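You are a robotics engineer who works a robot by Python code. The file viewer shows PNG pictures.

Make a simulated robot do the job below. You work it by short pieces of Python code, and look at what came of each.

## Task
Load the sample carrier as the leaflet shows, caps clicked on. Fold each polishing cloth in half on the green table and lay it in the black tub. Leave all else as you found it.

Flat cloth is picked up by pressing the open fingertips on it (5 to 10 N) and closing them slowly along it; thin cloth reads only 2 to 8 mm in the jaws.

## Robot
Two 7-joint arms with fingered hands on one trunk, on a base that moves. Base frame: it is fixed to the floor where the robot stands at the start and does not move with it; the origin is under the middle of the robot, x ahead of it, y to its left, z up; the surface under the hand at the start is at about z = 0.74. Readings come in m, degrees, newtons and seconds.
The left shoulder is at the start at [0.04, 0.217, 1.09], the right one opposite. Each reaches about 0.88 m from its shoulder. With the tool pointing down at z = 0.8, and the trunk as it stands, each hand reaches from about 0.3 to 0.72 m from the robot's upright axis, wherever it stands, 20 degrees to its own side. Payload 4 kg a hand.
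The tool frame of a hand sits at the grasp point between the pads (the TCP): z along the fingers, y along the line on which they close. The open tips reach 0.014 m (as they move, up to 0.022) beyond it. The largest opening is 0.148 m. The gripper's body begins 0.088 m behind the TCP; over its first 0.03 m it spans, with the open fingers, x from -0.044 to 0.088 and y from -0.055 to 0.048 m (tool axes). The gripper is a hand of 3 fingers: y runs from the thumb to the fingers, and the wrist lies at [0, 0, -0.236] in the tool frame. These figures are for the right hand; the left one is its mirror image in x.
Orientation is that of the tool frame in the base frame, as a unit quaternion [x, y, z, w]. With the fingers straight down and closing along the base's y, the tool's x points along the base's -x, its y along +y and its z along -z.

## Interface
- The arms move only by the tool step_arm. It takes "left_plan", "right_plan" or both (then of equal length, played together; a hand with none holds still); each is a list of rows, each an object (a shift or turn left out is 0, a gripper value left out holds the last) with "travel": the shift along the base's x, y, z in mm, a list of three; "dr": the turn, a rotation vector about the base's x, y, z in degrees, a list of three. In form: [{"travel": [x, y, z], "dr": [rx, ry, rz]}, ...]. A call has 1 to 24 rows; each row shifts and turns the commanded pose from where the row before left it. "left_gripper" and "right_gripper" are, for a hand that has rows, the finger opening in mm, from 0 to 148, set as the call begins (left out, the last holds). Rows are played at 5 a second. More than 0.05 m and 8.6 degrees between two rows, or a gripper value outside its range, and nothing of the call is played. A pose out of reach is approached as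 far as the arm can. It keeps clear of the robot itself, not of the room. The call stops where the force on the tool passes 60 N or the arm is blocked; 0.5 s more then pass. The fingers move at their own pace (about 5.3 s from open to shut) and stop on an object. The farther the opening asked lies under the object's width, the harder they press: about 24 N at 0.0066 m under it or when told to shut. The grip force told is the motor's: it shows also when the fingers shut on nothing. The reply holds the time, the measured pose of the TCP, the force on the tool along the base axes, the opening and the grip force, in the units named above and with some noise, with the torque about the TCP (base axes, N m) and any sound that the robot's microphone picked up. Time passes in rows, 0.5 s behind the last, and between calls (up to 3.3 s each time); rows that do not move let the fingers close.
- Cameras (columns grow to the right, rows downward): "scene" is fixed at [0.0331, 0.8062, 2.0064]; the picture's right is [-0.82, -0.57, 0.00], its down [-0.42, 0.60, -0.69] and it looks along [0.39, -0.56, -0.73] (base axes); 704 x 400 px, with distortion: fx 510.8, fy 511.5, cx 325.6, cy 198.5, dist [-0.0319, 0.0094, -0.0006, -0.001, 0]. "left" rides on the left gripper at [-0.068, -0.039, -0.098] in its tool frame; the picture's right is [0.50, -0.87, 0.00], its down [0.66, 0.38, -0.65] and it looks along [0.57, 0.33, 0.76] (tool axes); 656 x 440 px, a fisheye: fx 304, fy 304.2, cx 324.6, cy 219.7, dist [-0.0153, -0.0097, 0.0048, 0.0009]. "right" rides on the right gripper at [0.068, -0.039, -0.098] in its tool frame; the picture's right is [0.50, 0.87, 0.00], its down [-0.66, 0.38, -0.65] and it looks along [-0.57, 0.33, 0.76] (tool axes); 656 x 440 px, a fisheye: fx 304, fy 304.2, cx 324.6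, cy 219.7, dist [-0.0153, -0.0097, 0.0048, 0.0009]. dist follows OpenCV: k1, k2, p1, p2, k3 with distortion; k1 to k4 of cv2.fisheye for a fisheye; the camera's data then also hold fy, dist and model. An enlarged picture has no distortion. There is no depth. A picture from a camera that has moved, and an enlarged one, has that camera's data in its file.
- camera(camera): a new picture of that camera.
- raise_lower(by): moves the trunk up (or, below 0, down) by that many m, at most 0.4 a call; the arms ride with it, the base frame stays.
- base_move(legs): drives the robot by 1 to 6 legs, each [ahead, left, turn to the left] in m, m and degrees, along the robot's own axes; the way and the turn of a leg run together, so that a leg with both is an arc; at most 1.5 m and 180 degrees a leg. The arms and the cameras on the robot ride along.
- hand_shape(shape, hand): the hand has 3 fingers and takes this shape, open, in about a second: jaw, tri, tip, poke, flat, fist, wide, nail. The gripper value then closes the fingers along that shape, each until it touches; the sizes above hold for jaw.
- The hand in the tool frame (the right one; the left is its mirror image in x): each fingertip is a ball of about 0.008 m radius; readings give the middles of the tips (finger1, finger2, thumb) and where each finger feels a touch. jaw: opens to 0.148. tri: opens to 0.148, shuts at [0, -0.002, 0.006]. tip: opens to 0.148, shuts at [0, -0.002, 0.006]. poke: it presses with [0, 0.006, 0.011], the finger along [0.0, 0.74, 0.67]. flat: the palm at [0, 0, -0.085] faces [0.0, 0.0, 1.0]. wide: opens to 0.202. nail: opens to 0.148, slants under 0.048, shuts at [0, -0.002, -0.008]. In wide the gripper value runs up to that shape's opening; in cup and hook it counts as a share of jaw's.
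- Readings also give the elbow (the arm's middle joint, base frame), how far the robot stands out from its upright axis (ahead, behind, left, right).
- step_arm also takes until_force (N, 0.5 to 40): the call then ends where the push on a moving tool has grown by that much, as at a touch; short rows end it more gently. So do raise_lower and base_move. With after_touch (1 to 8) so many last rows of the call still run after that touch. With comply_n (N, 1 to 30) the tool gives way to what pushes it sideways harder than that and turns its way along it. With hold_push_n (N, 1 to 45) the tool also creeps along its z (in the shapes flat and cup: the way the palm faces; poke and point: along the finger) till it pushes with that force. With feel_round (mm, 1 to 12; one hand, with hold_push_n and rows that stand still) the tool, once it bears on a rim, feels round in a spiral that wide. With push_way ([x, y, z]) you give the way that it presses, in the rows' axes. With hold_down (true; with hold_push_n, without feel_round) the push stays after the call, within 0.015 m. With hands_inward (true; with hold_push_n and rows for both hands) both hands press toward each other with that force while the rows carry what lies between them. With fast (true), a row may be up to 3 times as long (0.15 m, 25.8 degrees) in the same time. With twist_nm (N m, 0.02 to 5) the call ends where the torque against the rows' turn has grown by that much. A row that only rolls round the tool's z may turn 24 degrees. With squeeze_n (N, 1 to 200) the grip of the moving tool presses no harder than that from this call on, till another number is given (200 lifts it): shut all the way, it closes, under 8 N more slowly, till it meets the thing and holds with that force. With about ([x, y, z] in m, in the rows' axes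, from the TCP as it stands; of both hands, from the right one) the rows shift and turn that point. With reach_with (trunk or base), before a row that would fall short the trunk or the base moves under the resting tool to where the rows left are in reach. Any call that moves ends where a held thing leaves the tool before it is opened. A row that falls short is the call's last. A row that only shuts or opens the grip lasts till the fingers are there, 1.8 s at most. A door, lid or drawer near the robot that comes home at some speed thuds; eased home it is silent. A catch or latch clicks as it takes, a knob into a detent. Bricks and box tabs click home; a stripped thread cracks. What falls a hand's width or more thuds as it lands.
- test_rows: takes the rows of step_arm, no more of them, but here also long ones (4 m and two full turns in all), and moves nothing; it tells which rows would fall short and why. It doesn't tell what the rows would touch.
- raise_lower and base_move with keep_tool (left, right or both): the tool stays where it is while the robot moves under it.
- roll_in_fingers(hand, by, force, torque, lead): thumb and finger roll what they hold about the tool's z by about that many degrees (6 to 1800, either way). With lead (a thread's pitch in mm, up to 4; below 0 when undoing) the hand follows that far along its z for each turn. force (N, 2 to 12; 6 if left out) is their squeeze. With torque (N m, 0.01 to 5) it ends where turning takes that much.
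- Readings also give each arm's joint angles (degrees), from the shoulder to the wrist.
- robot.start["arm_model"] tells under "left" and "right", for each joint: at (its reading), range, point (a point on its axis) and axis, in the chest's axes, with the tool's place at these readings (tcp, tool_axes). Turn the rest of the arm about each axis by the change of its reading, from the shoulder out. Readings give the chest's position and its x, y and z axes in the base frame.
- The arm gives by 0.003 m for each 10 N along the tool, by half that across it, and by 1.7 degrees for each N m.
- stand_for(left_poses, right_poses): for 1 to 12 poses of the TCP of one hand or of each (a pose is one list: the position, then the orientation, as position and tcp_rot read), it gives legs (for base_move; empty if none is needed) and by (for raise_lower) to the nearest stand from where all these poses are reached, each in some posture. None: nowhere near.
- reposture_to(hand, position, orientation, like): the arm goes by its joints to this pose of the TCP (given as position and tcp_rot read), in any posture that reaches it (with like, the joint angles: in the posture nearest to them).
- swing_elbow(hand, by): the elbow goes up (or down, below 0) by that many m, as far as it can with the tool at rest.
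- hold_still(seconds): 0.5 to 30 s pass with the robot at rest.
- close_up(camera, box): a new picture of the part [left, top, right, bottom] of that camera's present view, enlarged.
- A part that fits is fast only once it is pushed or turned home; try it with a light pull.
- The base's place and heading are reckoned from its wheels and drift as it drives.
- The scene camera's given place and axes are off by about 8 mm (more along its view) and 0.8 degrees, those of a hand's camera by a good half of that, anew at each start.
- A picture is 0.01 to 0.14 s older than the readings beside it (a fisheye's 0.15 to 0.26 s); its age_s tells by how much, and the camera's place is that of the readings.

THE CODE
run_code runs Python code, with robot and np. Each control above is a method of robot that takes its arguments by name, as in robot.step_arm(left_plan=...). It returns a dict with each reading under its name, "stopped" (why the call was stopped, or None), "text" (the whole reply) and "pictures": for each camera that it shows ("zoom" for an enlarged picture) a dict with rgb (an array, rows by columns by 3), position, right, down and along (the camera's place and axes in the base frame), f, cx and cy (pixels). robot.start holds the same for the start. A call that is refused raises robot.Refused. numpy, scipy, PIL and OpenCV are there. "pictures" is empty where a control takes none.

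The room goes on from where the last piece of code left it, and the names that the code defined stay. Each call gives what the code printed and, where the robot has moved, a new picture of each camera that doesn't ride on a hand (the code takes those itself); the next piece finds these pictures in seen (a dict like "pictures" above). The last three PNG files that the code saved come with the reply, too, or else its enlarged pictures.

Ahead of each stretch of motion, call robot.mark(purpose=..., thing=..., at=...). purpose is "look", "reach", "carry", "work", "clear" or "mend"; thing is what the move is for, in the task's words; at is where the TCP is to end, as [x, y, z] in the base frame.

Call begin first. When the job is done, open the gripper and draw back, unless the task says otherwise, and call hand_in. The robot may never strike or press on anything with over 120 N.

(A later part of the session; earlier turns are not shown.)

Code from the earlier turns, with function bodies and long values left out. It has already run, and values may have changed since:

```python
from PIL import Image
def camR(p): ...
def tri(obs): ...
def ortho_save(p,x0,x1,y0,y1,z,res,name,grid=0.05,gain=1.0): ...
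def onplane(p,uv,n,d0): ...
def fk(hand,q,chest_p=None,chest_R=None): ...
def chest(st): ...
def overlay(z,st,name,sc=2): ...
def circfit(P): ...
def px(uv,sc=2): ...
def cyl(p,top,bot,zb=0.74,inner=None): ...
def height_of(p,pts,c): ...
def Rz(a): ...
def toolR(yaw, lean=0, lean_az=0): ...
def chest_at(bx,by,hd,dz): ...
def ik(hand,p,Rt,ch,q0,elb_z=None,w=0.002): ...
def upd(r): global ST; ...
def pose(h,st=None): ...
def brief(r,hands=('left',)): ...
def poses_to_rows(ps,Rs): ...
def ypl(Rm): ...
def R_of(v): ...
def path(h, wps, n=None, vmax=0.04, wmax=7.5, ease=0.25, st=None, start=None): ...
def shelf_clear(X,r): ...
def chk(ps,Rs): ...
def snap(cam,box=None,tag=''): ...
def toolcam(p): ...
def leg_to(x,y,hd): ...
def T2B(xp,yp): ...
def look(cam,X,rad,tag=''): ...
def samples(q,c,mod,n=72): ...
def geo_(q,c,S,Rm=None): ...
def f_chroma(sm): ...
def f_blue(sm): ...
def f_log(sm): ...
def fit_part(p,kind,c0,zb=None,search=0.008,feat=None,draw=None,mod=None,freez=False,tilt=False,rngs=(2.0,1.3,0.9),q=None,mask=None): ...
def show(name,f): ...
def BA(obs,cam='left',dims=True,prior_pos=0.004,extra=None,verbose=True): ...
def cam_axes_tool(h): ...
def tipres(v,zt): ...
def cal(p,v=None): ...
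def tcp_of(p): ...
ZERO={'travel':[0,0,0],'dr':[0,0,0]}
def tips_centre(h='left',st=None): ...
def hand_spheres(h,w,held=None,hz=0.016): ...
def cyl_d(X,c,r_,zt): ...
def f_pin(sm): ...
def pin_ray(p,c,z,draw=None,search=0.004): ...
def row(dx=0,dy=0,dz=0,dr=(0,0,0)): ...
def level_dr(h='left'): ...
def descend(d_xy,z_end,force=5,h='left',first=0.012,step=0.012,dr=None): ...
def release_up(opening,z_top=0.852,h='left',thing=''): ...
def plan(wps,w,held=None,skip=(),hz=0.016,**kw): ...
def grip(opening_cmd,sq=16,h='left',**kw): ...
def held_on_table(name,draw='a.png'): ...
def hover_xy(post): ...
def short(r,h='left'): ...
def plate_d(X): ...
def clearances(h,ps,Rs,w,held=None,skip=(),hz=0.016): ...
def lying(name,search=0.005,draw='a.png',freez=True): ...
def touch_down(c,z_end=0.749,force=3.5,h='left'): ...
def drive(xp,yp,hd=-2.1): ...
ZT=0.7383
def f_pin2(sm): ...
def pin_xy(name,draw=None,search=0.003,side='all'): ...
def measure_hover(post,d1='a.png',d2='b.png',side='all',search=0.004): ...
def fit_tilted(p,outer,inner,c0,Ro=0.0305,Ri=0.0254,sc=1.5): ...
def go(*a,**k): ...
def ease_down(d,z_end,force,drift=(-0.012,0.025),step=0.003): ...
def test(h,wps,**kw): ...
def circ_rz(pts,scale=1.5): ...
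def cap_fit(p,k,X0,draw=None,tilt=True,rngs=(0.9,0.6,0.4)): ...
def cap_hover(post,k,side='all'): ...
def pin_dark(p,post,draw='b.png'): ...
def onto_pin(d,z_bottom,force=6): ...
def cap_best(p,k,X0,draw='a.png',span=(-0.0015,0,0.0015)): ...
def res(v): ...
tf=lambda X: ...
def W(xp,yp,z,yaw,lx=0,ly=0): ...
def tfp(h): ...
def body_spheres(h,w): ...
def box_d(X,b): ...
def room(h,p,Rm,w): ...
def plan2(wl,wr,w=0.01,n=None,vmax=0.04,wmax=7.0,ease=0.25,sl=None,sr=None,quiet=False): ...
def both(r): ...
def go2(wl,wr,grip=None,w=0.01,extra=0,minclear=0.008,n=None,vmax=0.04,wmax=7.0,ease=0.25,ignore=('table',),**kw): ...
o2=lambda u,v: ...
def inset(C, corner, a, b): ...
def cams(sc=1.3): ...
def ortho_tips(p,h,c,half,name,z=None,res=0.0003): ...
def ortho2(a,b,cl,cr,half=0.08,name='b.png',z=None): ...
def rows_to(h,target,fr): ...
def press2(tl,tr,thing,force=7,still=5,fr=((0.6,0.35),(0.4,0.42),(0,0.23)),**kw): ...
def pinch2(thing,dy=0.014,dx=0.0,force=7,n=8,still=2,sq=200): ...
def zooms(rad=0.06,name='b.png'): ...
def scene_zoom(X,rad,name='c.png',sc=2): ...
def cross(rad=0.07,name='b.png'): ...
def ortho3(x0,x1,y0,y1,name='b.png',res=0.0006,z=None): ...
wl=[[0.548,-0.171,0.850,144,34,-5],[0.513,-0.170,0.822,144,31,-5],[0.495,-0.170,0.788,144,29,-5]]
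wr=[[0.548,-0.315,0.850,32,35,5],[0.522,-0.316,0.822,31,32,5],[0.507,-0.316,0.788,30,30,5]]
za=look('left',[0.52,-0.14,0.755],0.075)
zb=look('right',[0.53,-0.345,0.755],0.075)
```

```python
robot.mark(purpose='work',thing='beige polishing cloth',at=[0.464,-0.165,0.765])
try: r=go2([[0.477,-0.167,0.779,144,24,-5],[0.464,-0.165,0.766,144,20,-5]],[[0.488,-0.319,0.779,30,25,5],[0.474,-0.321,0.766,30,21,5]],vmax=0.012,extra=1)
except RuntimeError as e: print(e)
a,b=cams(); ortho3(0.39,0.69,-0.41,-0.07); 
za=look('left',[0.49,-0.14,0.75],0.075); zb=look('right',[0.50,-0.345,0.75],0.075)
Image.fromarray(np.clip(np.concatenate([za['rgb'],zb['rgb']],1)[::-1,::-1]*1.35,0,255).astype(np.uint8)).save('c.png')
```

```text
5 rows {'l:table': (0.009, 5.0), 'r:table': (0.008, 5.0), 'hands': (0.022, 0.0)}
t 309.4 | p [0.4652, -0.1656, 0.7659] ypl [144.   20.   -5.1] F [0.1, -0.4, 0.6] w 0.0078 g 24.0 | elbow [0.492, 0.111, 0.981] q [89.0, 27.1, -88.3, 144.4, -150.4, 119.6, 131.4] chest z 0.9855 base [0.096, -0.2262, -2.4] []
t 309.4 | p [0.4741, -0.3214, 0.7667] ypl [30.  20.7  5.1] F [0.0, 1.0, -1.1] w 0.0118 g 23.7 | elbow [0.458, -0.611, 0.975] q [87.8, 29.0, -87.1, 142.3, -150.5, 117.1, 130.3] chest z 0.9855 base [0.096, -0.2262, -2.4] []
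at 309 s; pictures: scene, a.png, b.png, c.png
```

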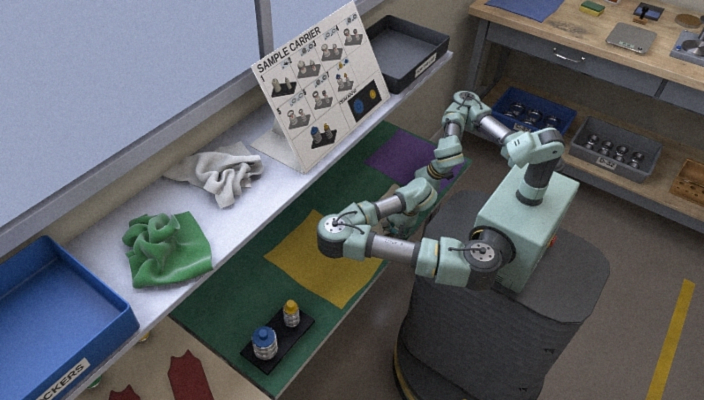

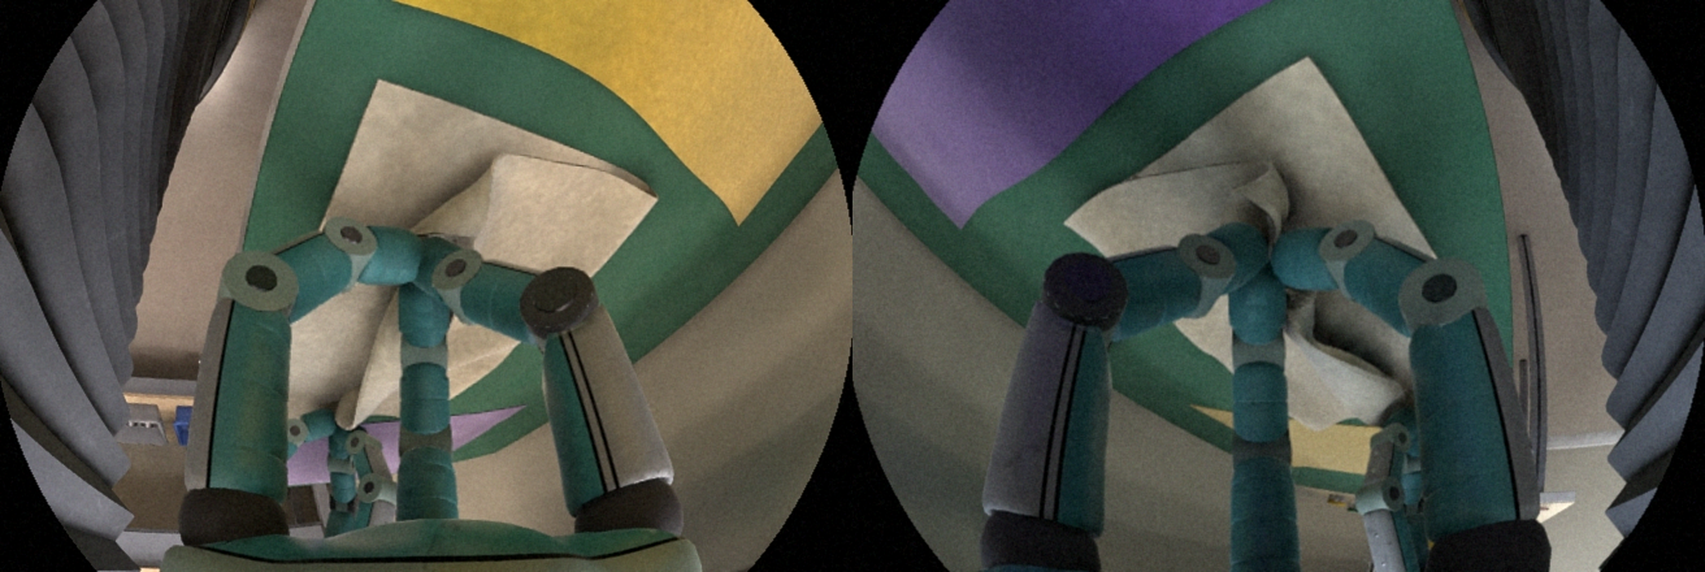

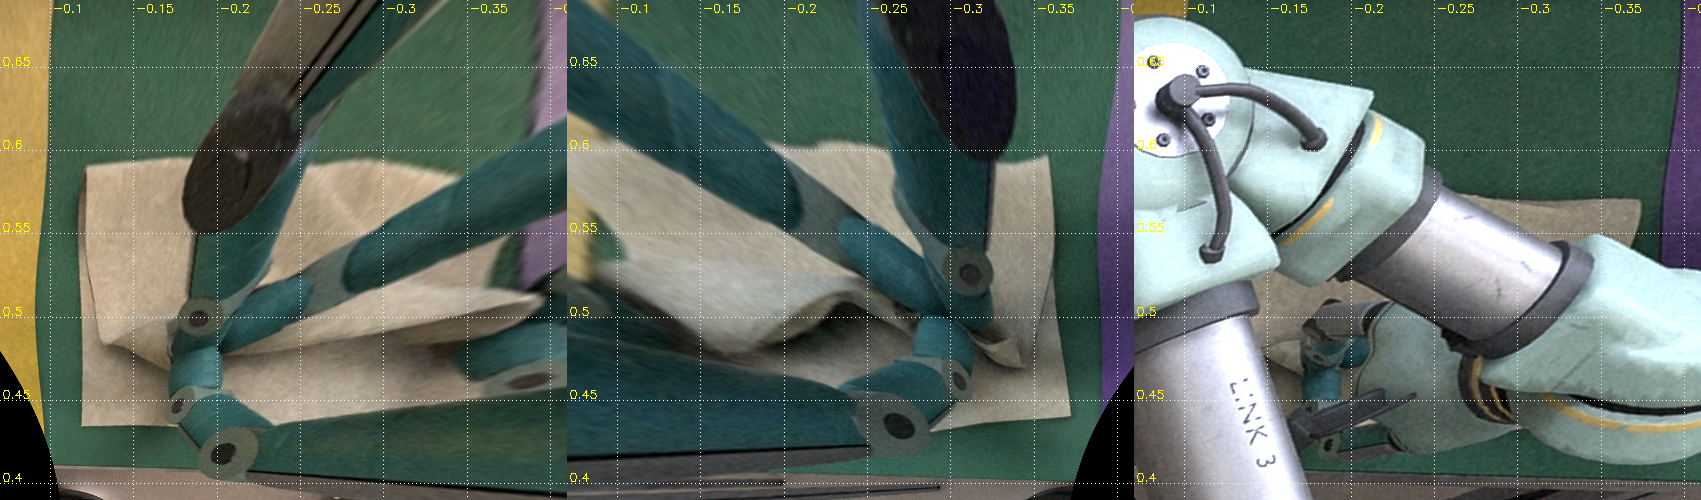

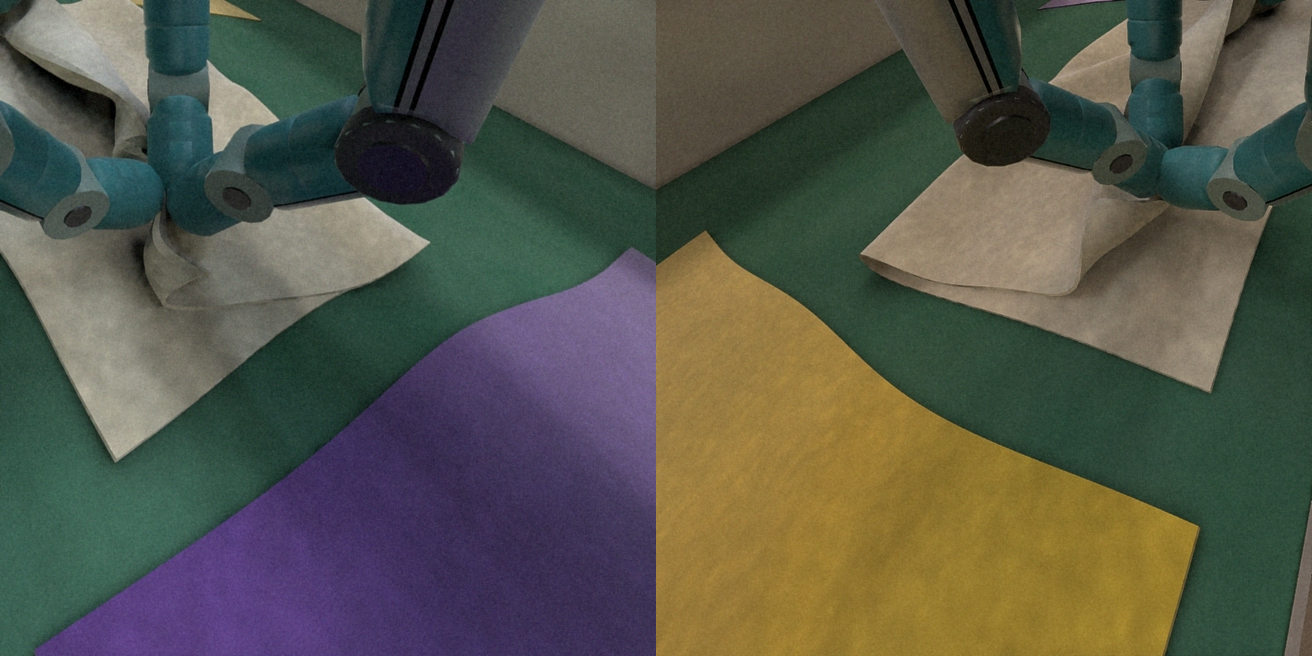

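```python
robot.mark(purpose='clear',thing='beige polishing cloth',at=[0.472,-0.152,0.82])
wl=[[0.462,-0.163,0.785,144,15,-4],[0.470,-0.153,0.822,148,3,0]]; wr=[[0.472,-0.323,0.785,30,15,4],[0.478,-0.333,0.822,32,3,0]]
rl,rr,c=plan2(wl,wr,w=0.048,vmax=0.016,wmax=5)
a_=dict(left_plan=[ZERO]+rl+[ZERO]*2,right_plan=[ZERO]+rr+[ZERO]*2); print(robot.test_rows(**a_)['text'][:100])
r=upd(robot.step_arm(**a_,left_gripper=48,right_gripper=48)); both(r)
a,b=cams(); ortho3(0.39,0.69,-0.41,-0.07); 
def sides(xl,yl,xr,yr,rad=0.09,name='c.png',z=0.745):
    za=look('left',[xl,yl,z],rad); zb=look('right',[xr,yr,z],rad)
    Image.fromarray(np.clip(np.concatenate([zb['rgb'],za['rgb']],1)[::-1,::-1]*1.35,0,255).astype(np.uint8)).save(name); return za,zb
sides(0.49,-0.16,0.49,-0.33);
```

```text
6 rows {'l:table': (0.002, 0.0), 'r:table': (0.003, 0.0), 'hands': (0.031, 0.0)}
every row is in reach
left fingertips at the last pose, as now bent (base frame): [[0.457, -0.152, 0
t 312.0 | p [0.4678, -0.1522, 0.8222] ypl [147.6   2.9  -0.2] F [0.4, 0.3, -0.3] w 0.0496 g 0.1 | elbow [0.486, 0.122, 1.013] q [93.5, 28.8, -78.1, 128.9, -124.9, 123.0, 118.1] chest z 0.9855 base [0.096, -0.2262, -2.4] []
t 312.0 | p [0.4774, -0.3326, 0.8217] ypl [32.2  2.9 -0. ] F [0.4, 0.2, -0.7] w 0.047 g 0.1 | elbow [0.458, -0.609, 1.017] q [94.4, 28.4, -80.0, 125.2, -124.4, 121.1, 111.4] chest z 0.9855 base [0.096, -0.2262, -2.4] []
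at 312 s; pictures: scene, a.png, b.png, c.png
```

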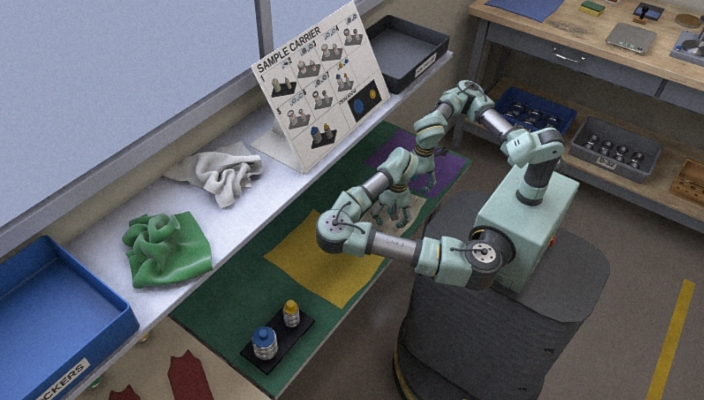

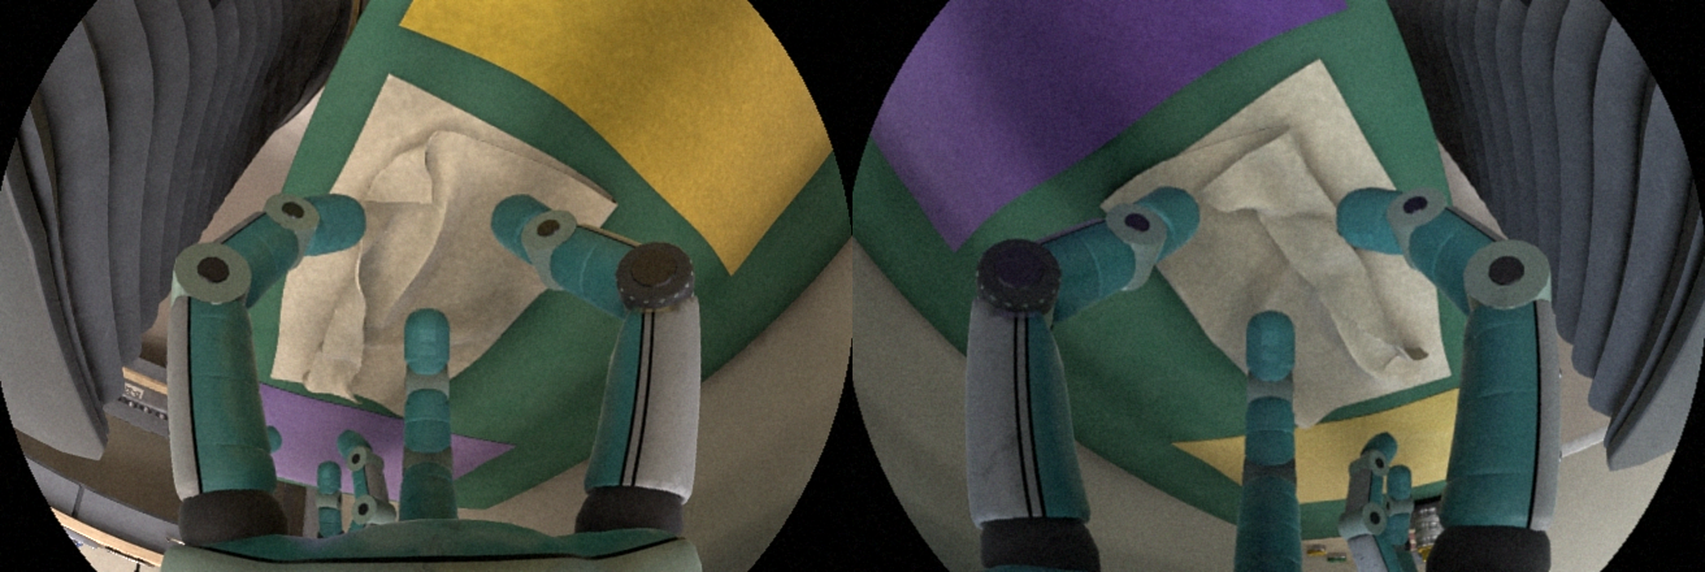

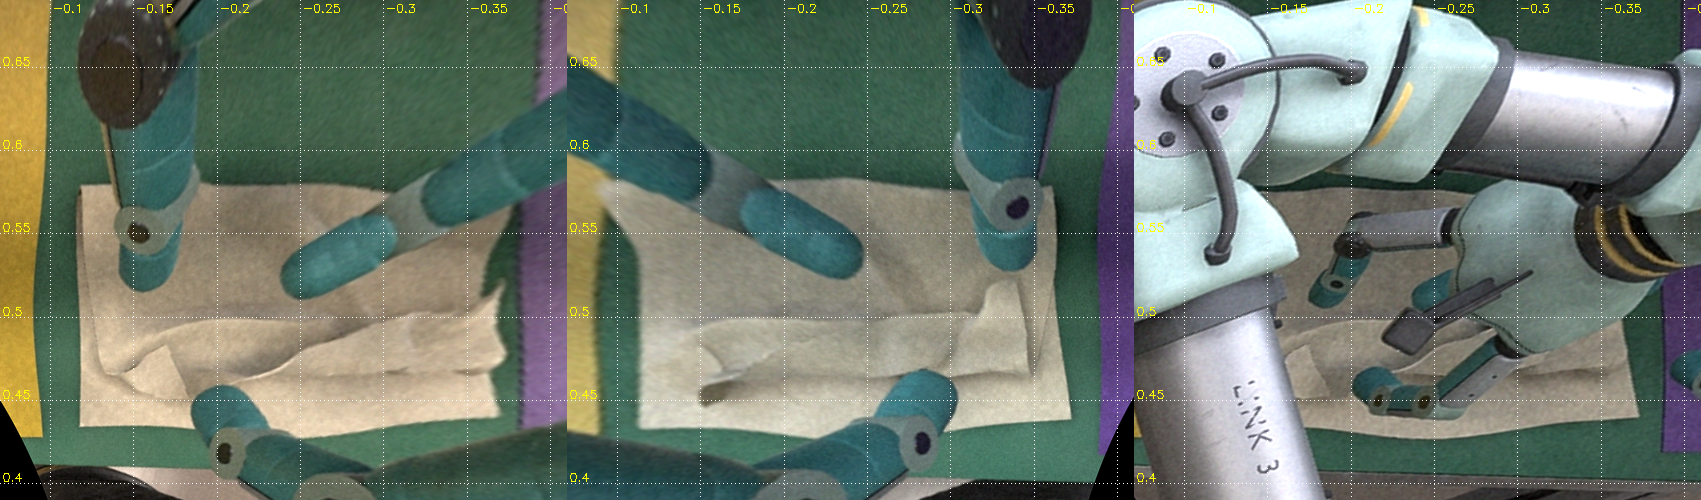

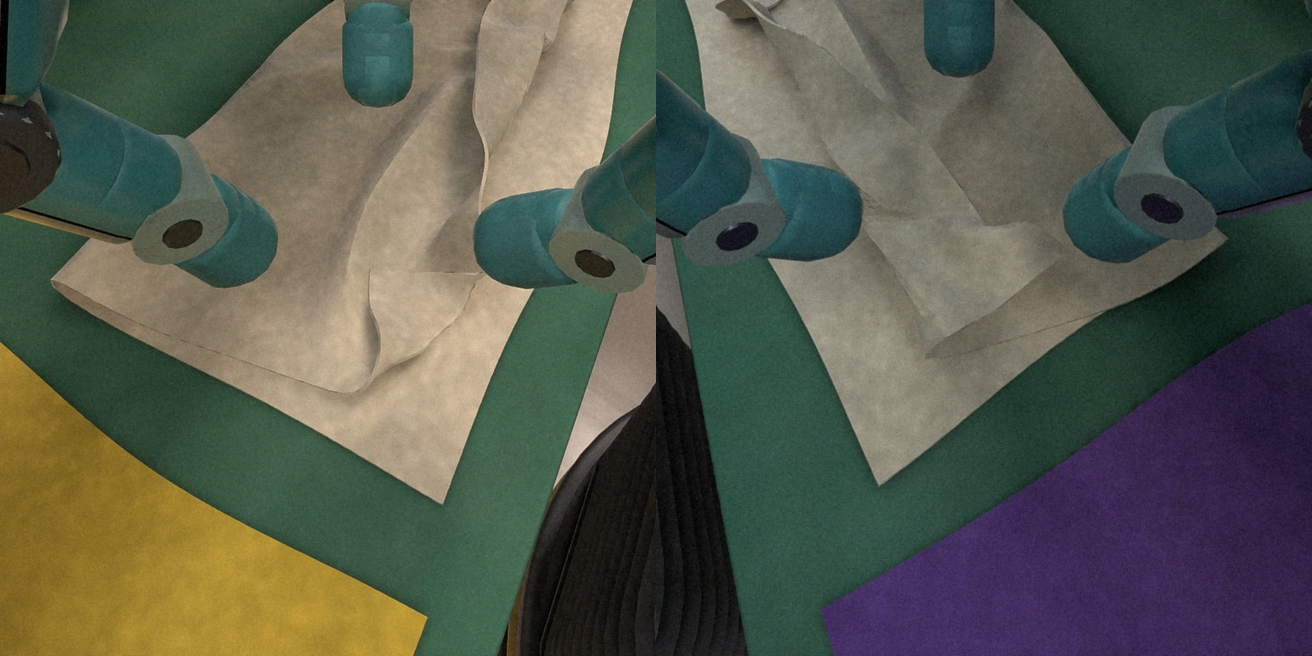

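```python
za=look('left',[0.48,-0.21,0.745],0.11); zb=look('right',[0.49,-0.28,0.745],0.11)
ia=ortho_save(cal(za),0.41,0.60,-0.39,-0.10,ZT+0.008,0.00025,'a.png',grid=0.02,gain=1.35)
ib=ortho_save(cal(zb),0.41,0.60,-0.39,-0.10,ZT+0.008,0.00025,'b.png',grid=0.02,gain=1.5)
z1=look('left',[0.48,-0.30,0.748],0.06); z2=look('right',[0.47,-0.18,0.748],0.06)
Image.fromarray(np.clip(np.concatenate([z2['rgb'],z1['rgb']],1)[::-1,::-1]*1.35,0,255).astype(np.uint8)).save('c.png')
```

```text
at 312 s; pictures: a.png, b.png, c.png
```

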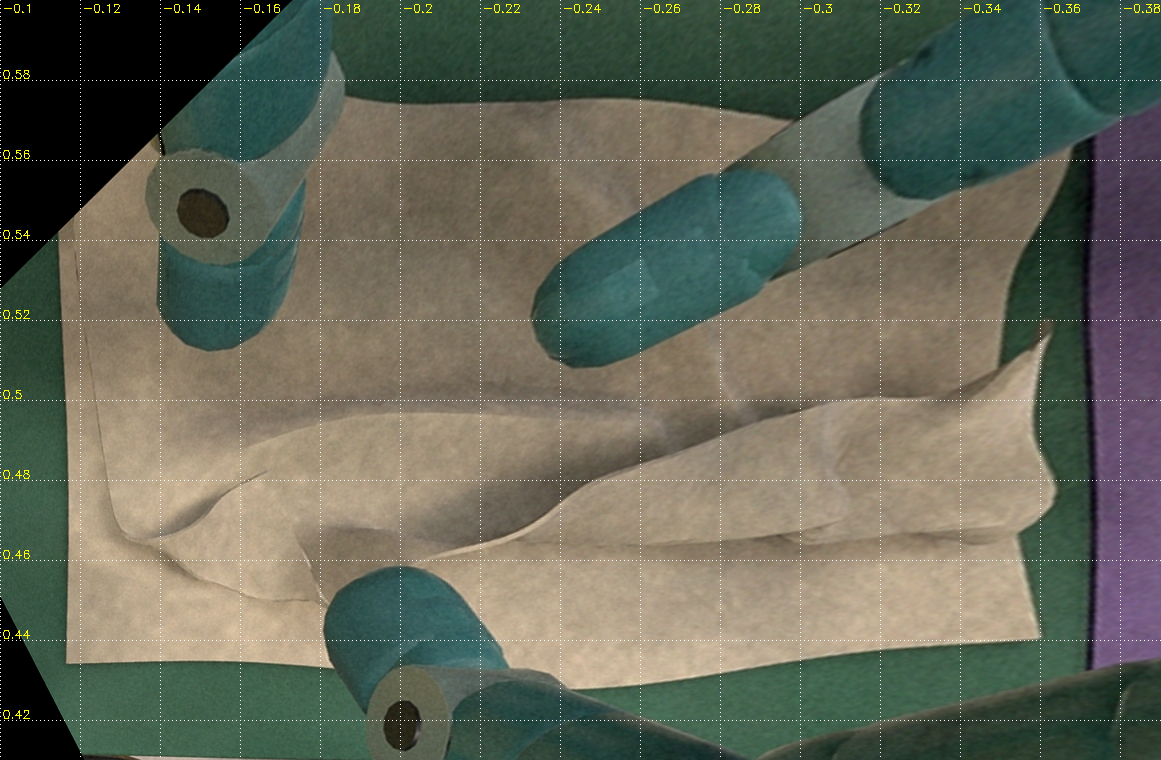

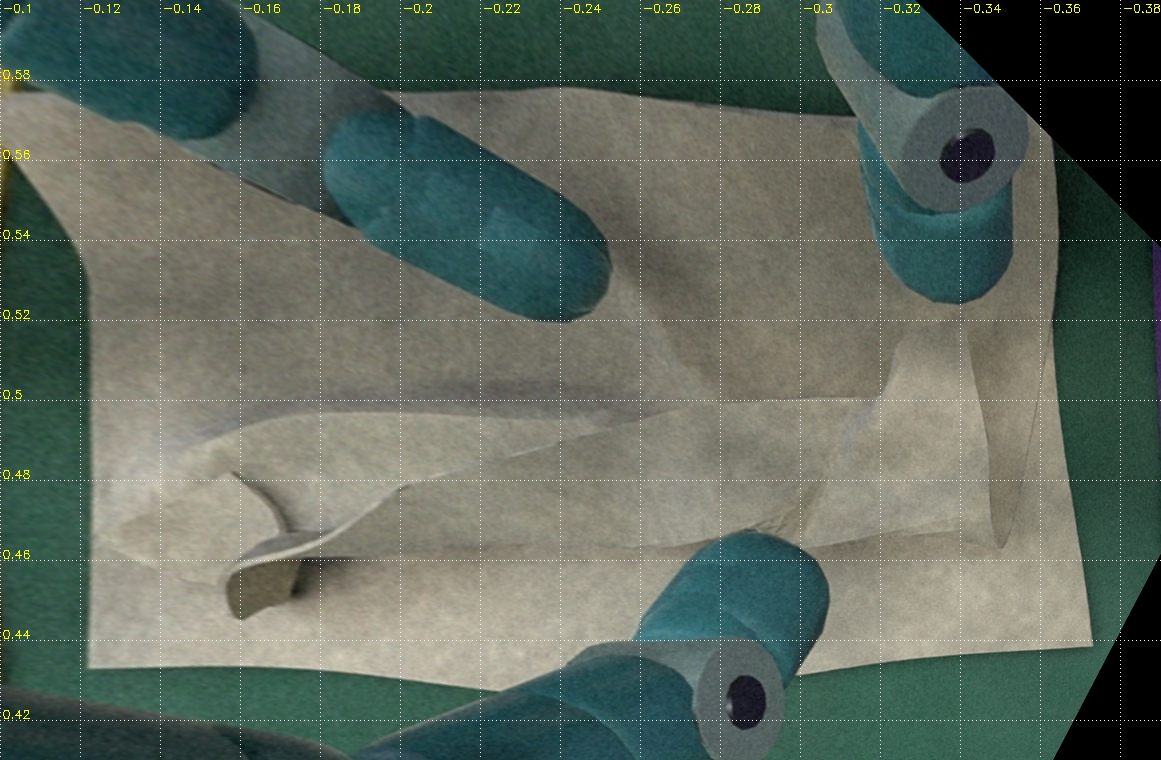

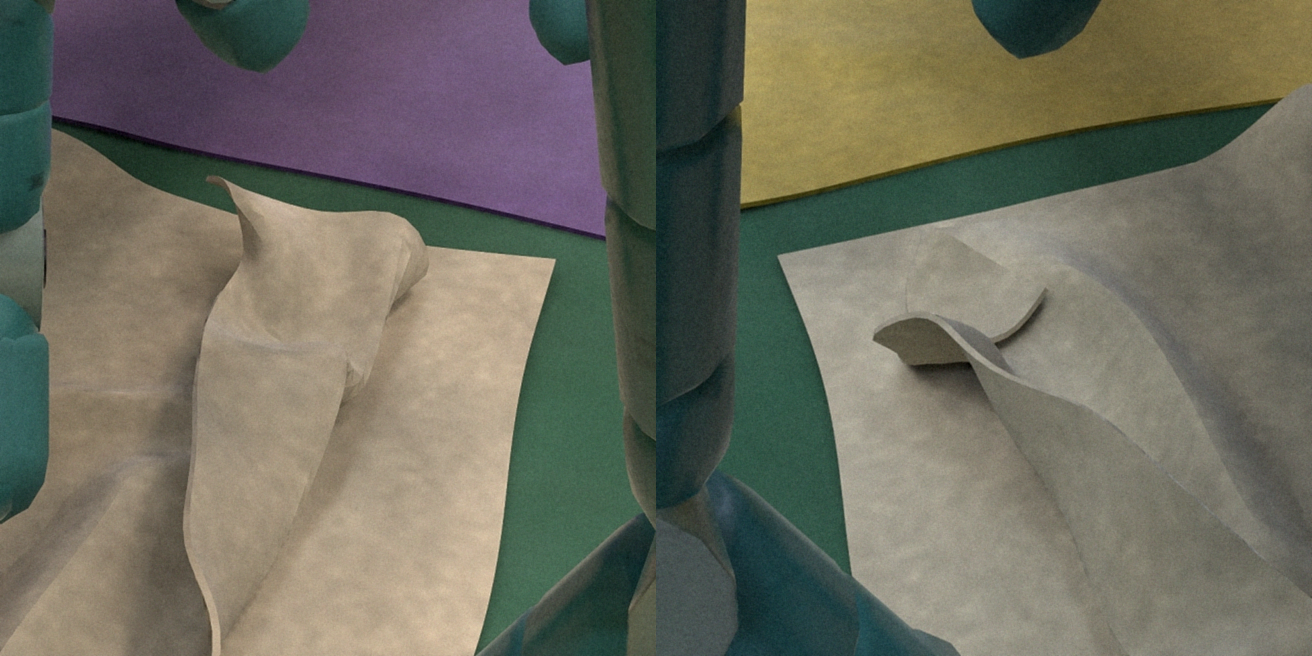

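```python
wl=[[0.47,-0.125,0.826,148,3,-4]]
wr=[[0.497,-0.300,0.803,30,0,0],[0.510,-0.287,0.778,30,-5,0],[0.510,-0.286,0.7655,30,-8,0]]
rl,rr,c=plan2(wl,wr,w=0.09,vmax=0.014,wmax=5)
a_=dict(left_plan=rl+[ZERO],right_plan=rr+[ZERO]); print(robot.test_rows(**a_)['text'][:100])
assert all(v[0]>0.005 for k,v in c.items() if 'table' not in k and k!='hands')
robot.mark(purpose='mend',thing='beige polishing cloth',at=[0.435,-0.286,0.767])
r=upd(robot.step_arm(**a_,right_gripper=90)); both(r)
a,b=cams(); z1=look('left',[0.49,-0.29,0.75],0.08); z2=look('right',[0.49,-0.30,0.75],0.08)
Image.fromarray(np.clip(np.concatenate([z2['rgb'],z1['rgb']],1)[::-1,::-1]*1.35,0,255).astype(np.uint8)).save('c.png')
```

```text
9 rows {'r:shelf': (0.032, 6.5), 'r:table': (0.009, 9.0), 'hands': (0.039, 4.0)}
every row is in reach
left fingertips at the last pose, as now bent (base frame): [[0.439, -0.125, 0
t 314.5 | p [0.4706, -0.1242, 0.8256] ypl [148.3   3.2  -4.1] F [-0.3, 0.2, 0.1] w 0.0496 g 0.1 | elbow [0.466, 0.165, 1.004] q [91.8, 36.2, -75.0, 131.7, -123.3, 120.4, 115.5] chest z 0.9855 base [0.096, -0.2262, -2.4] []
t 314.5 | p [0.5107, -0.2859, 0.7654] ypl [30.1 -8.1 -0. ] F [0.5, -0.4, 0.6] w 0.0903 g 0.1 | elbow [0.48, -0.558, 0.977] q [88.1, 19.9, -84.6, 106.1, -122.5, 118.1, 104.6] chest z 0.9855 base [0.096, -0.2262, -2.4] []
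at 314 s; pictures: scene, a.png, c.png
```

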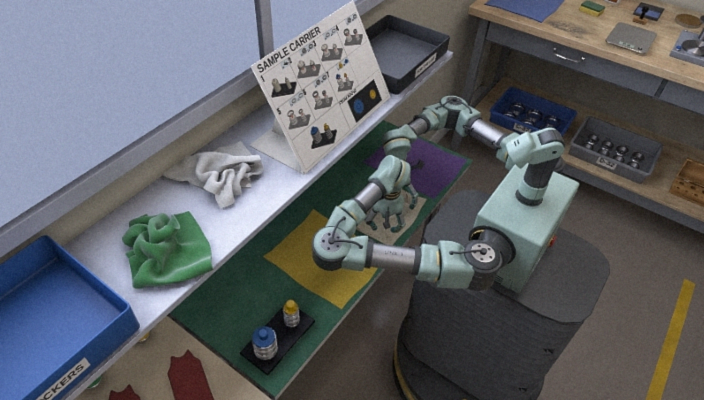

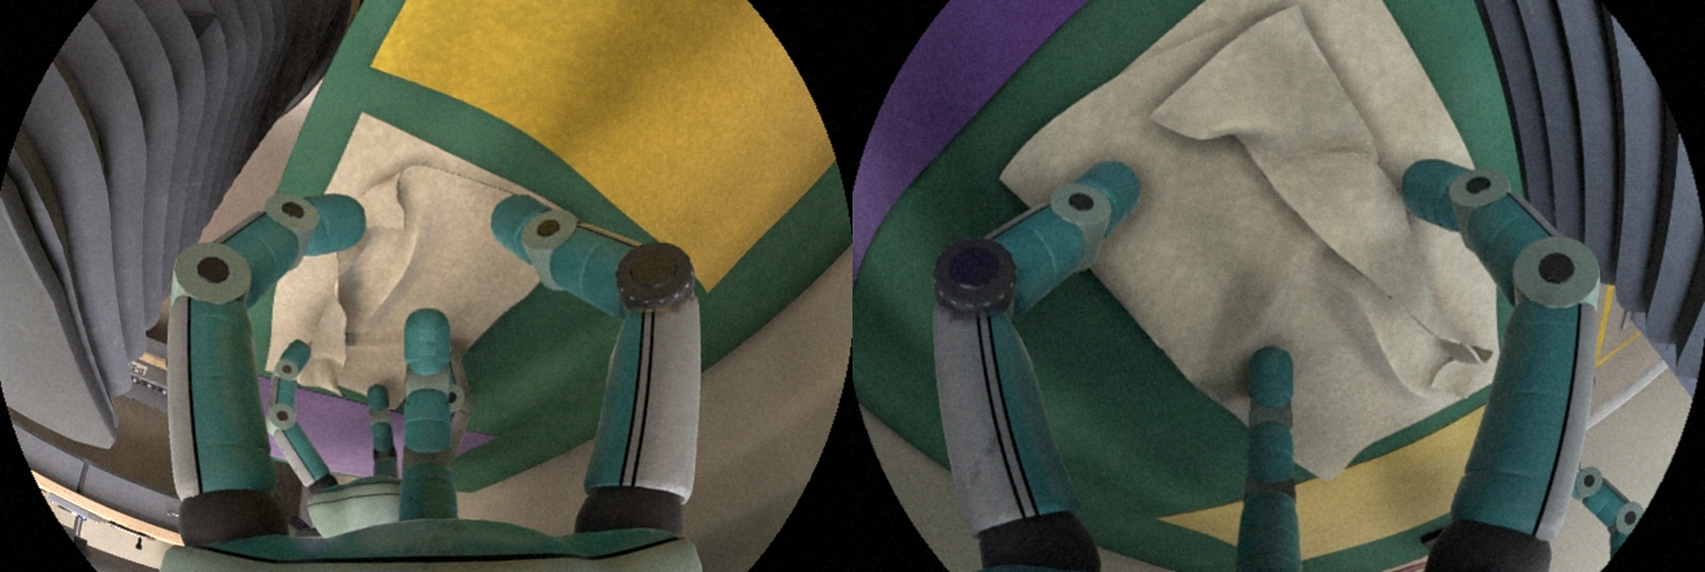

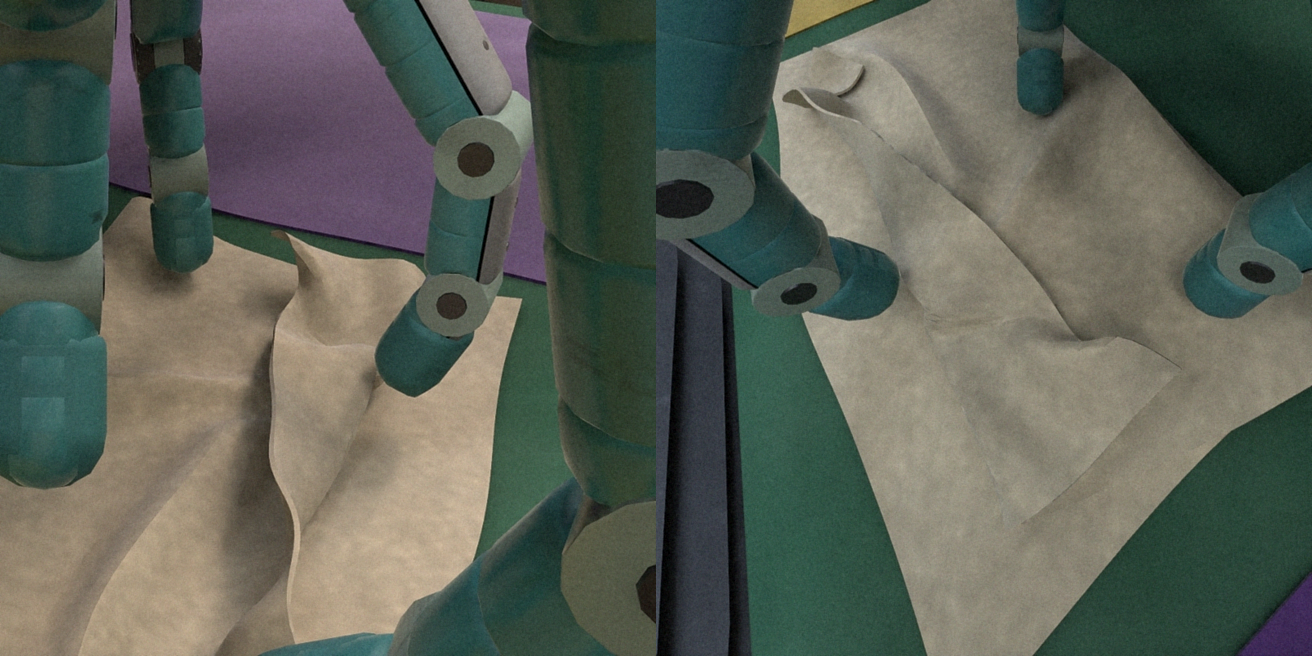

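```python
ps_,Rs_=path('right',[[0.492,-0.283,0.7635,30,-8,0],[0.455,-0.284,0.7645,30,-8,0],[0.428,-0.286,0.767,30,-8,0]],n=10)
rr=poses_to_rows(ps_,Rs_); print(robot.test_rows(right_plan=rr)['text'][:80]); print({k:round(v,3) for k,v in room('right',ps_[-1],Rs_[-1],0.09)[0].items()})
r=upd(robot.step_arm(right_plan=rr+[ZERO])); both(r)
a,b=cams(); z1=look('left',[0.47,-0.24,0.75],0.12); z2=look('right',[0.47,-0.28,0.75],0.10)
Image.fromarray(np.clip(np.concatenate([z2['rgb'],z1['rgb']],1)[::-1,::-1]*1.35,0,255).astype(np.uint8)).save('c.png'); ortho3(0.39,0.62,-0.41,-0.07);
```

```text
every row is in reach
right fingertips at the last pose, as now bent (base frame
{'shelf': np.float64(0.09), 'wall': np.float64(0.36), 'table': np.float64(0.01), 'tub': np.float64(0.139), 'leaflet': np.float64(0.125), 'PL': np.float64(0.571), 'PS': np.float64(0.475), 'column': np.float64(0.042)}
t 316.8 | p [0.4705, -0.1243, 0.8256] ypl [148.3   3.3  -4. ] F [-0.3, 0.4, 0.4] w 0.0496 g 0.0 | elbow [0.466, 0.165, 1.004] q [91.8, 36.2, -75.1, 131.7, -123.4, 120.4, 115.5] chest z 0.9855 base [0.096, -0.2262, -2.4] []
t 316.8 | p [0.4281, -0.2856, 0.7669] ypl [30.1 -7.9 -0.1] F [1.0, 0.0, 0.1] w 0.0903 g 0.1 | elbow [0.478, -0.561, 0.96] q [85.0, 20.4, -80.9, 123.7, -123.2, 120.2, 120.6] chest z 0.9855 base [0.096, -0.2262, -2.4] []
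at 317 s; pictures: scene, a.png, c.png, b.png
```

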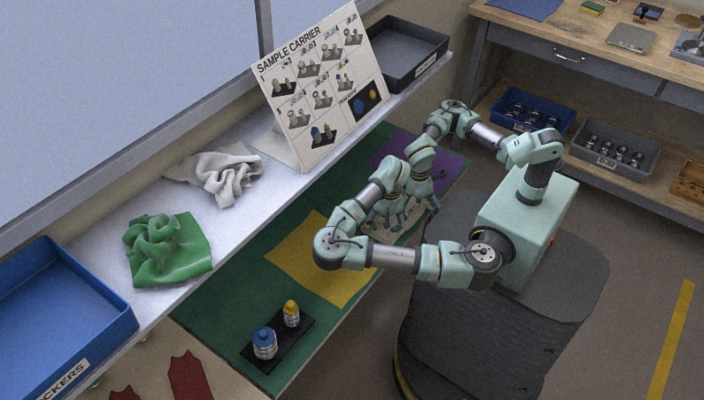

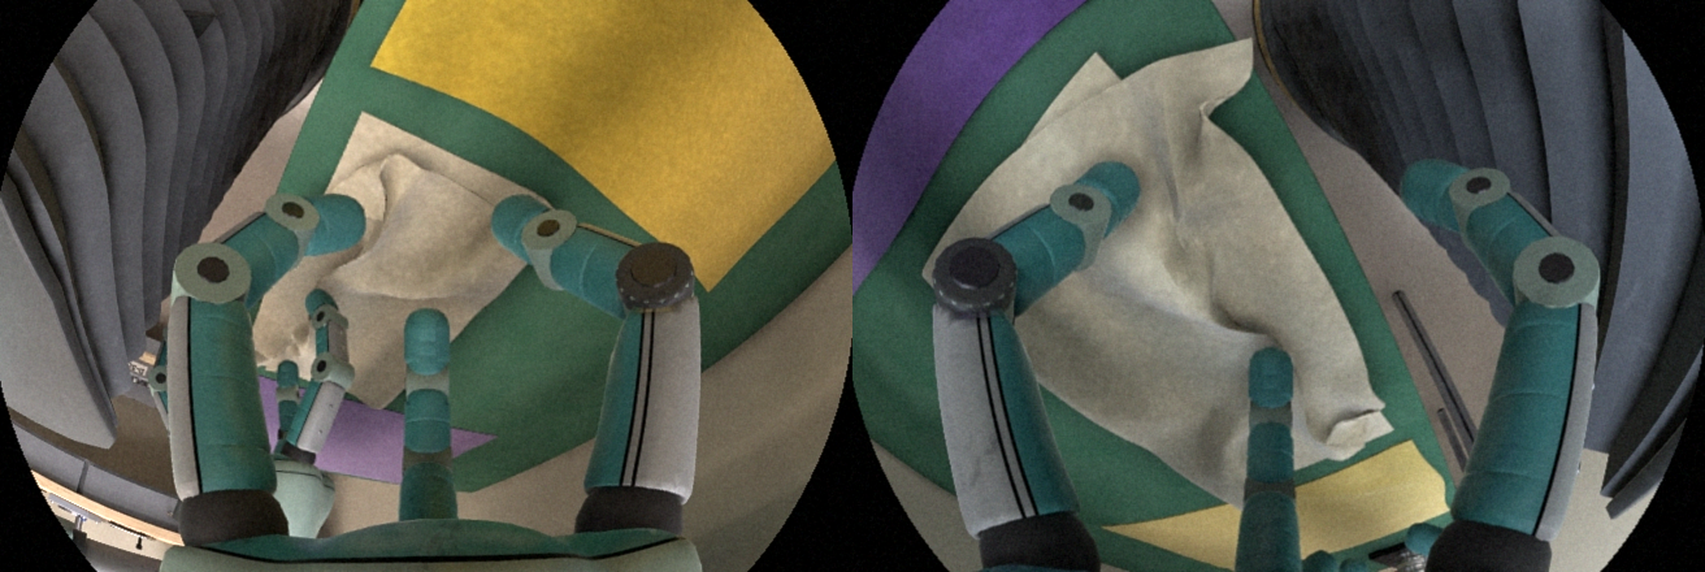

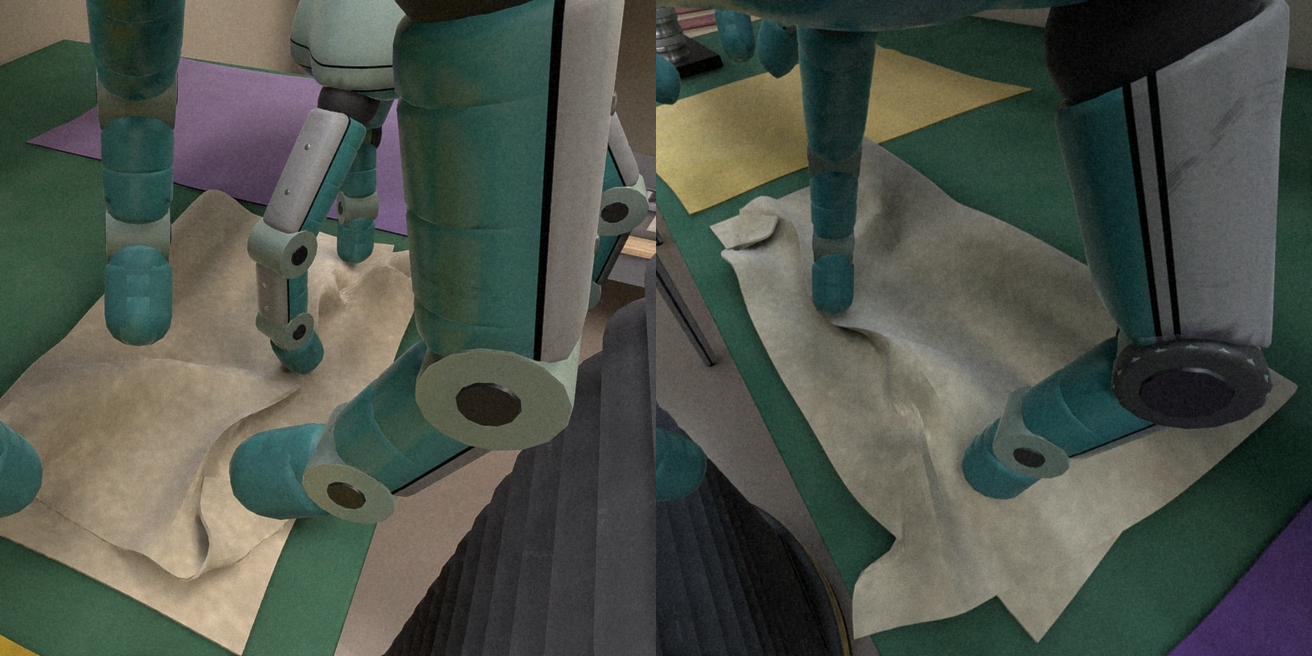

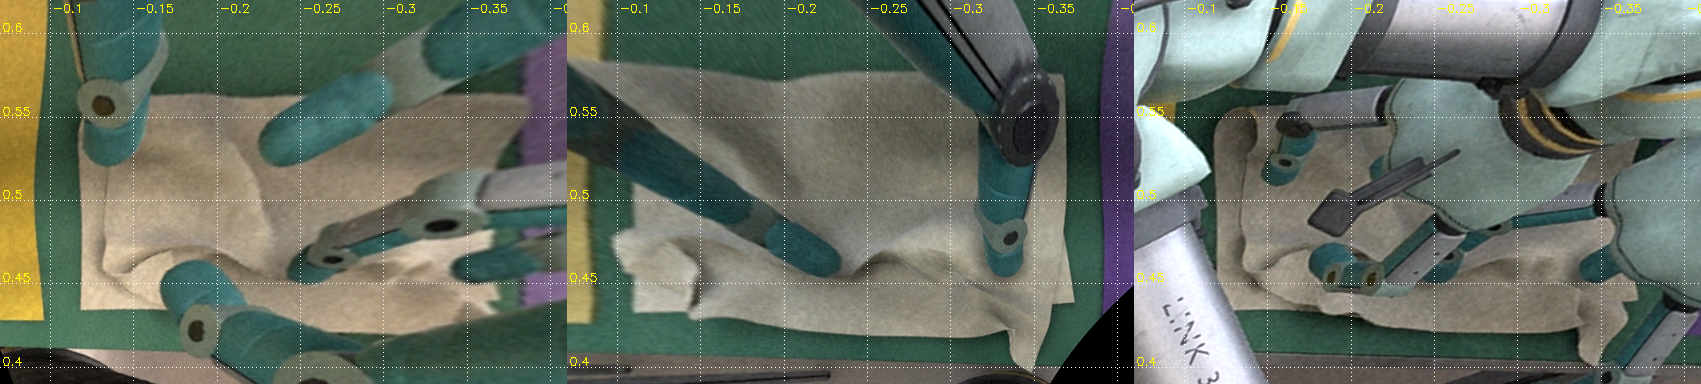

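```python
robot.mark(purpose='mend',thing='beige polishing cloth',at=[0.455,-0.29,0.765])
ps_,Rs_=path('right',[[0.431,-0.286,0.7635,30,-8,0],[0.443,-0.289,0.763,30,-8,0],[0.452,-0.292,0.763,30,-8,0]],n=6)
r=upd(robot.step_arm(right_plan=poses_to_rows(ps_,Rs_)+[ZERO])); both(r)
a,b=cams(); z1=look('left',[0.47,-0.24,0.75],0.12); z2=look('right',[0.47,-0.28,0.75],0.10)
Image.fromarray(np.clip(np.concatenate([z2['rgb'],z1['rgb']],1)[::-1,::-1]*1.35,0,255).astype(np.uint8)).save('c.png'); ortho3(0.39,0.62,-0.41,-0.07);
```

```text
t 318.6 | p [0.4706, -0.1243, 0.8256] ypl [148.3   3.3  -4. ] F [-0.3, 0.2, 0.4] w 0.0496 g 0.1 | elbow [0.466, 0.165, 1.004] q [91.8, 36.2, -75.0, 131.7, -123.4, 120.4, 115.5] chest z 0.9855 base [0.096, -0.2262, -2.4] []
t 318.6 | p [0.4517, -0.292, 0.7631] ypl [29.6 -7.8  0.2] F [0.2, -0.3, 0.3] w 0.0903 g 0.0 | elbow [0.475, -0.57, 0.963] q [85.5, 21.9, -82.1, 119.9, -123.4, 119.0, 116.2] chest z 0.9855 base [0.096, -0.2262, -2.4] []
at 319 s; pictures: scene, a.png, c.png, b.png
```

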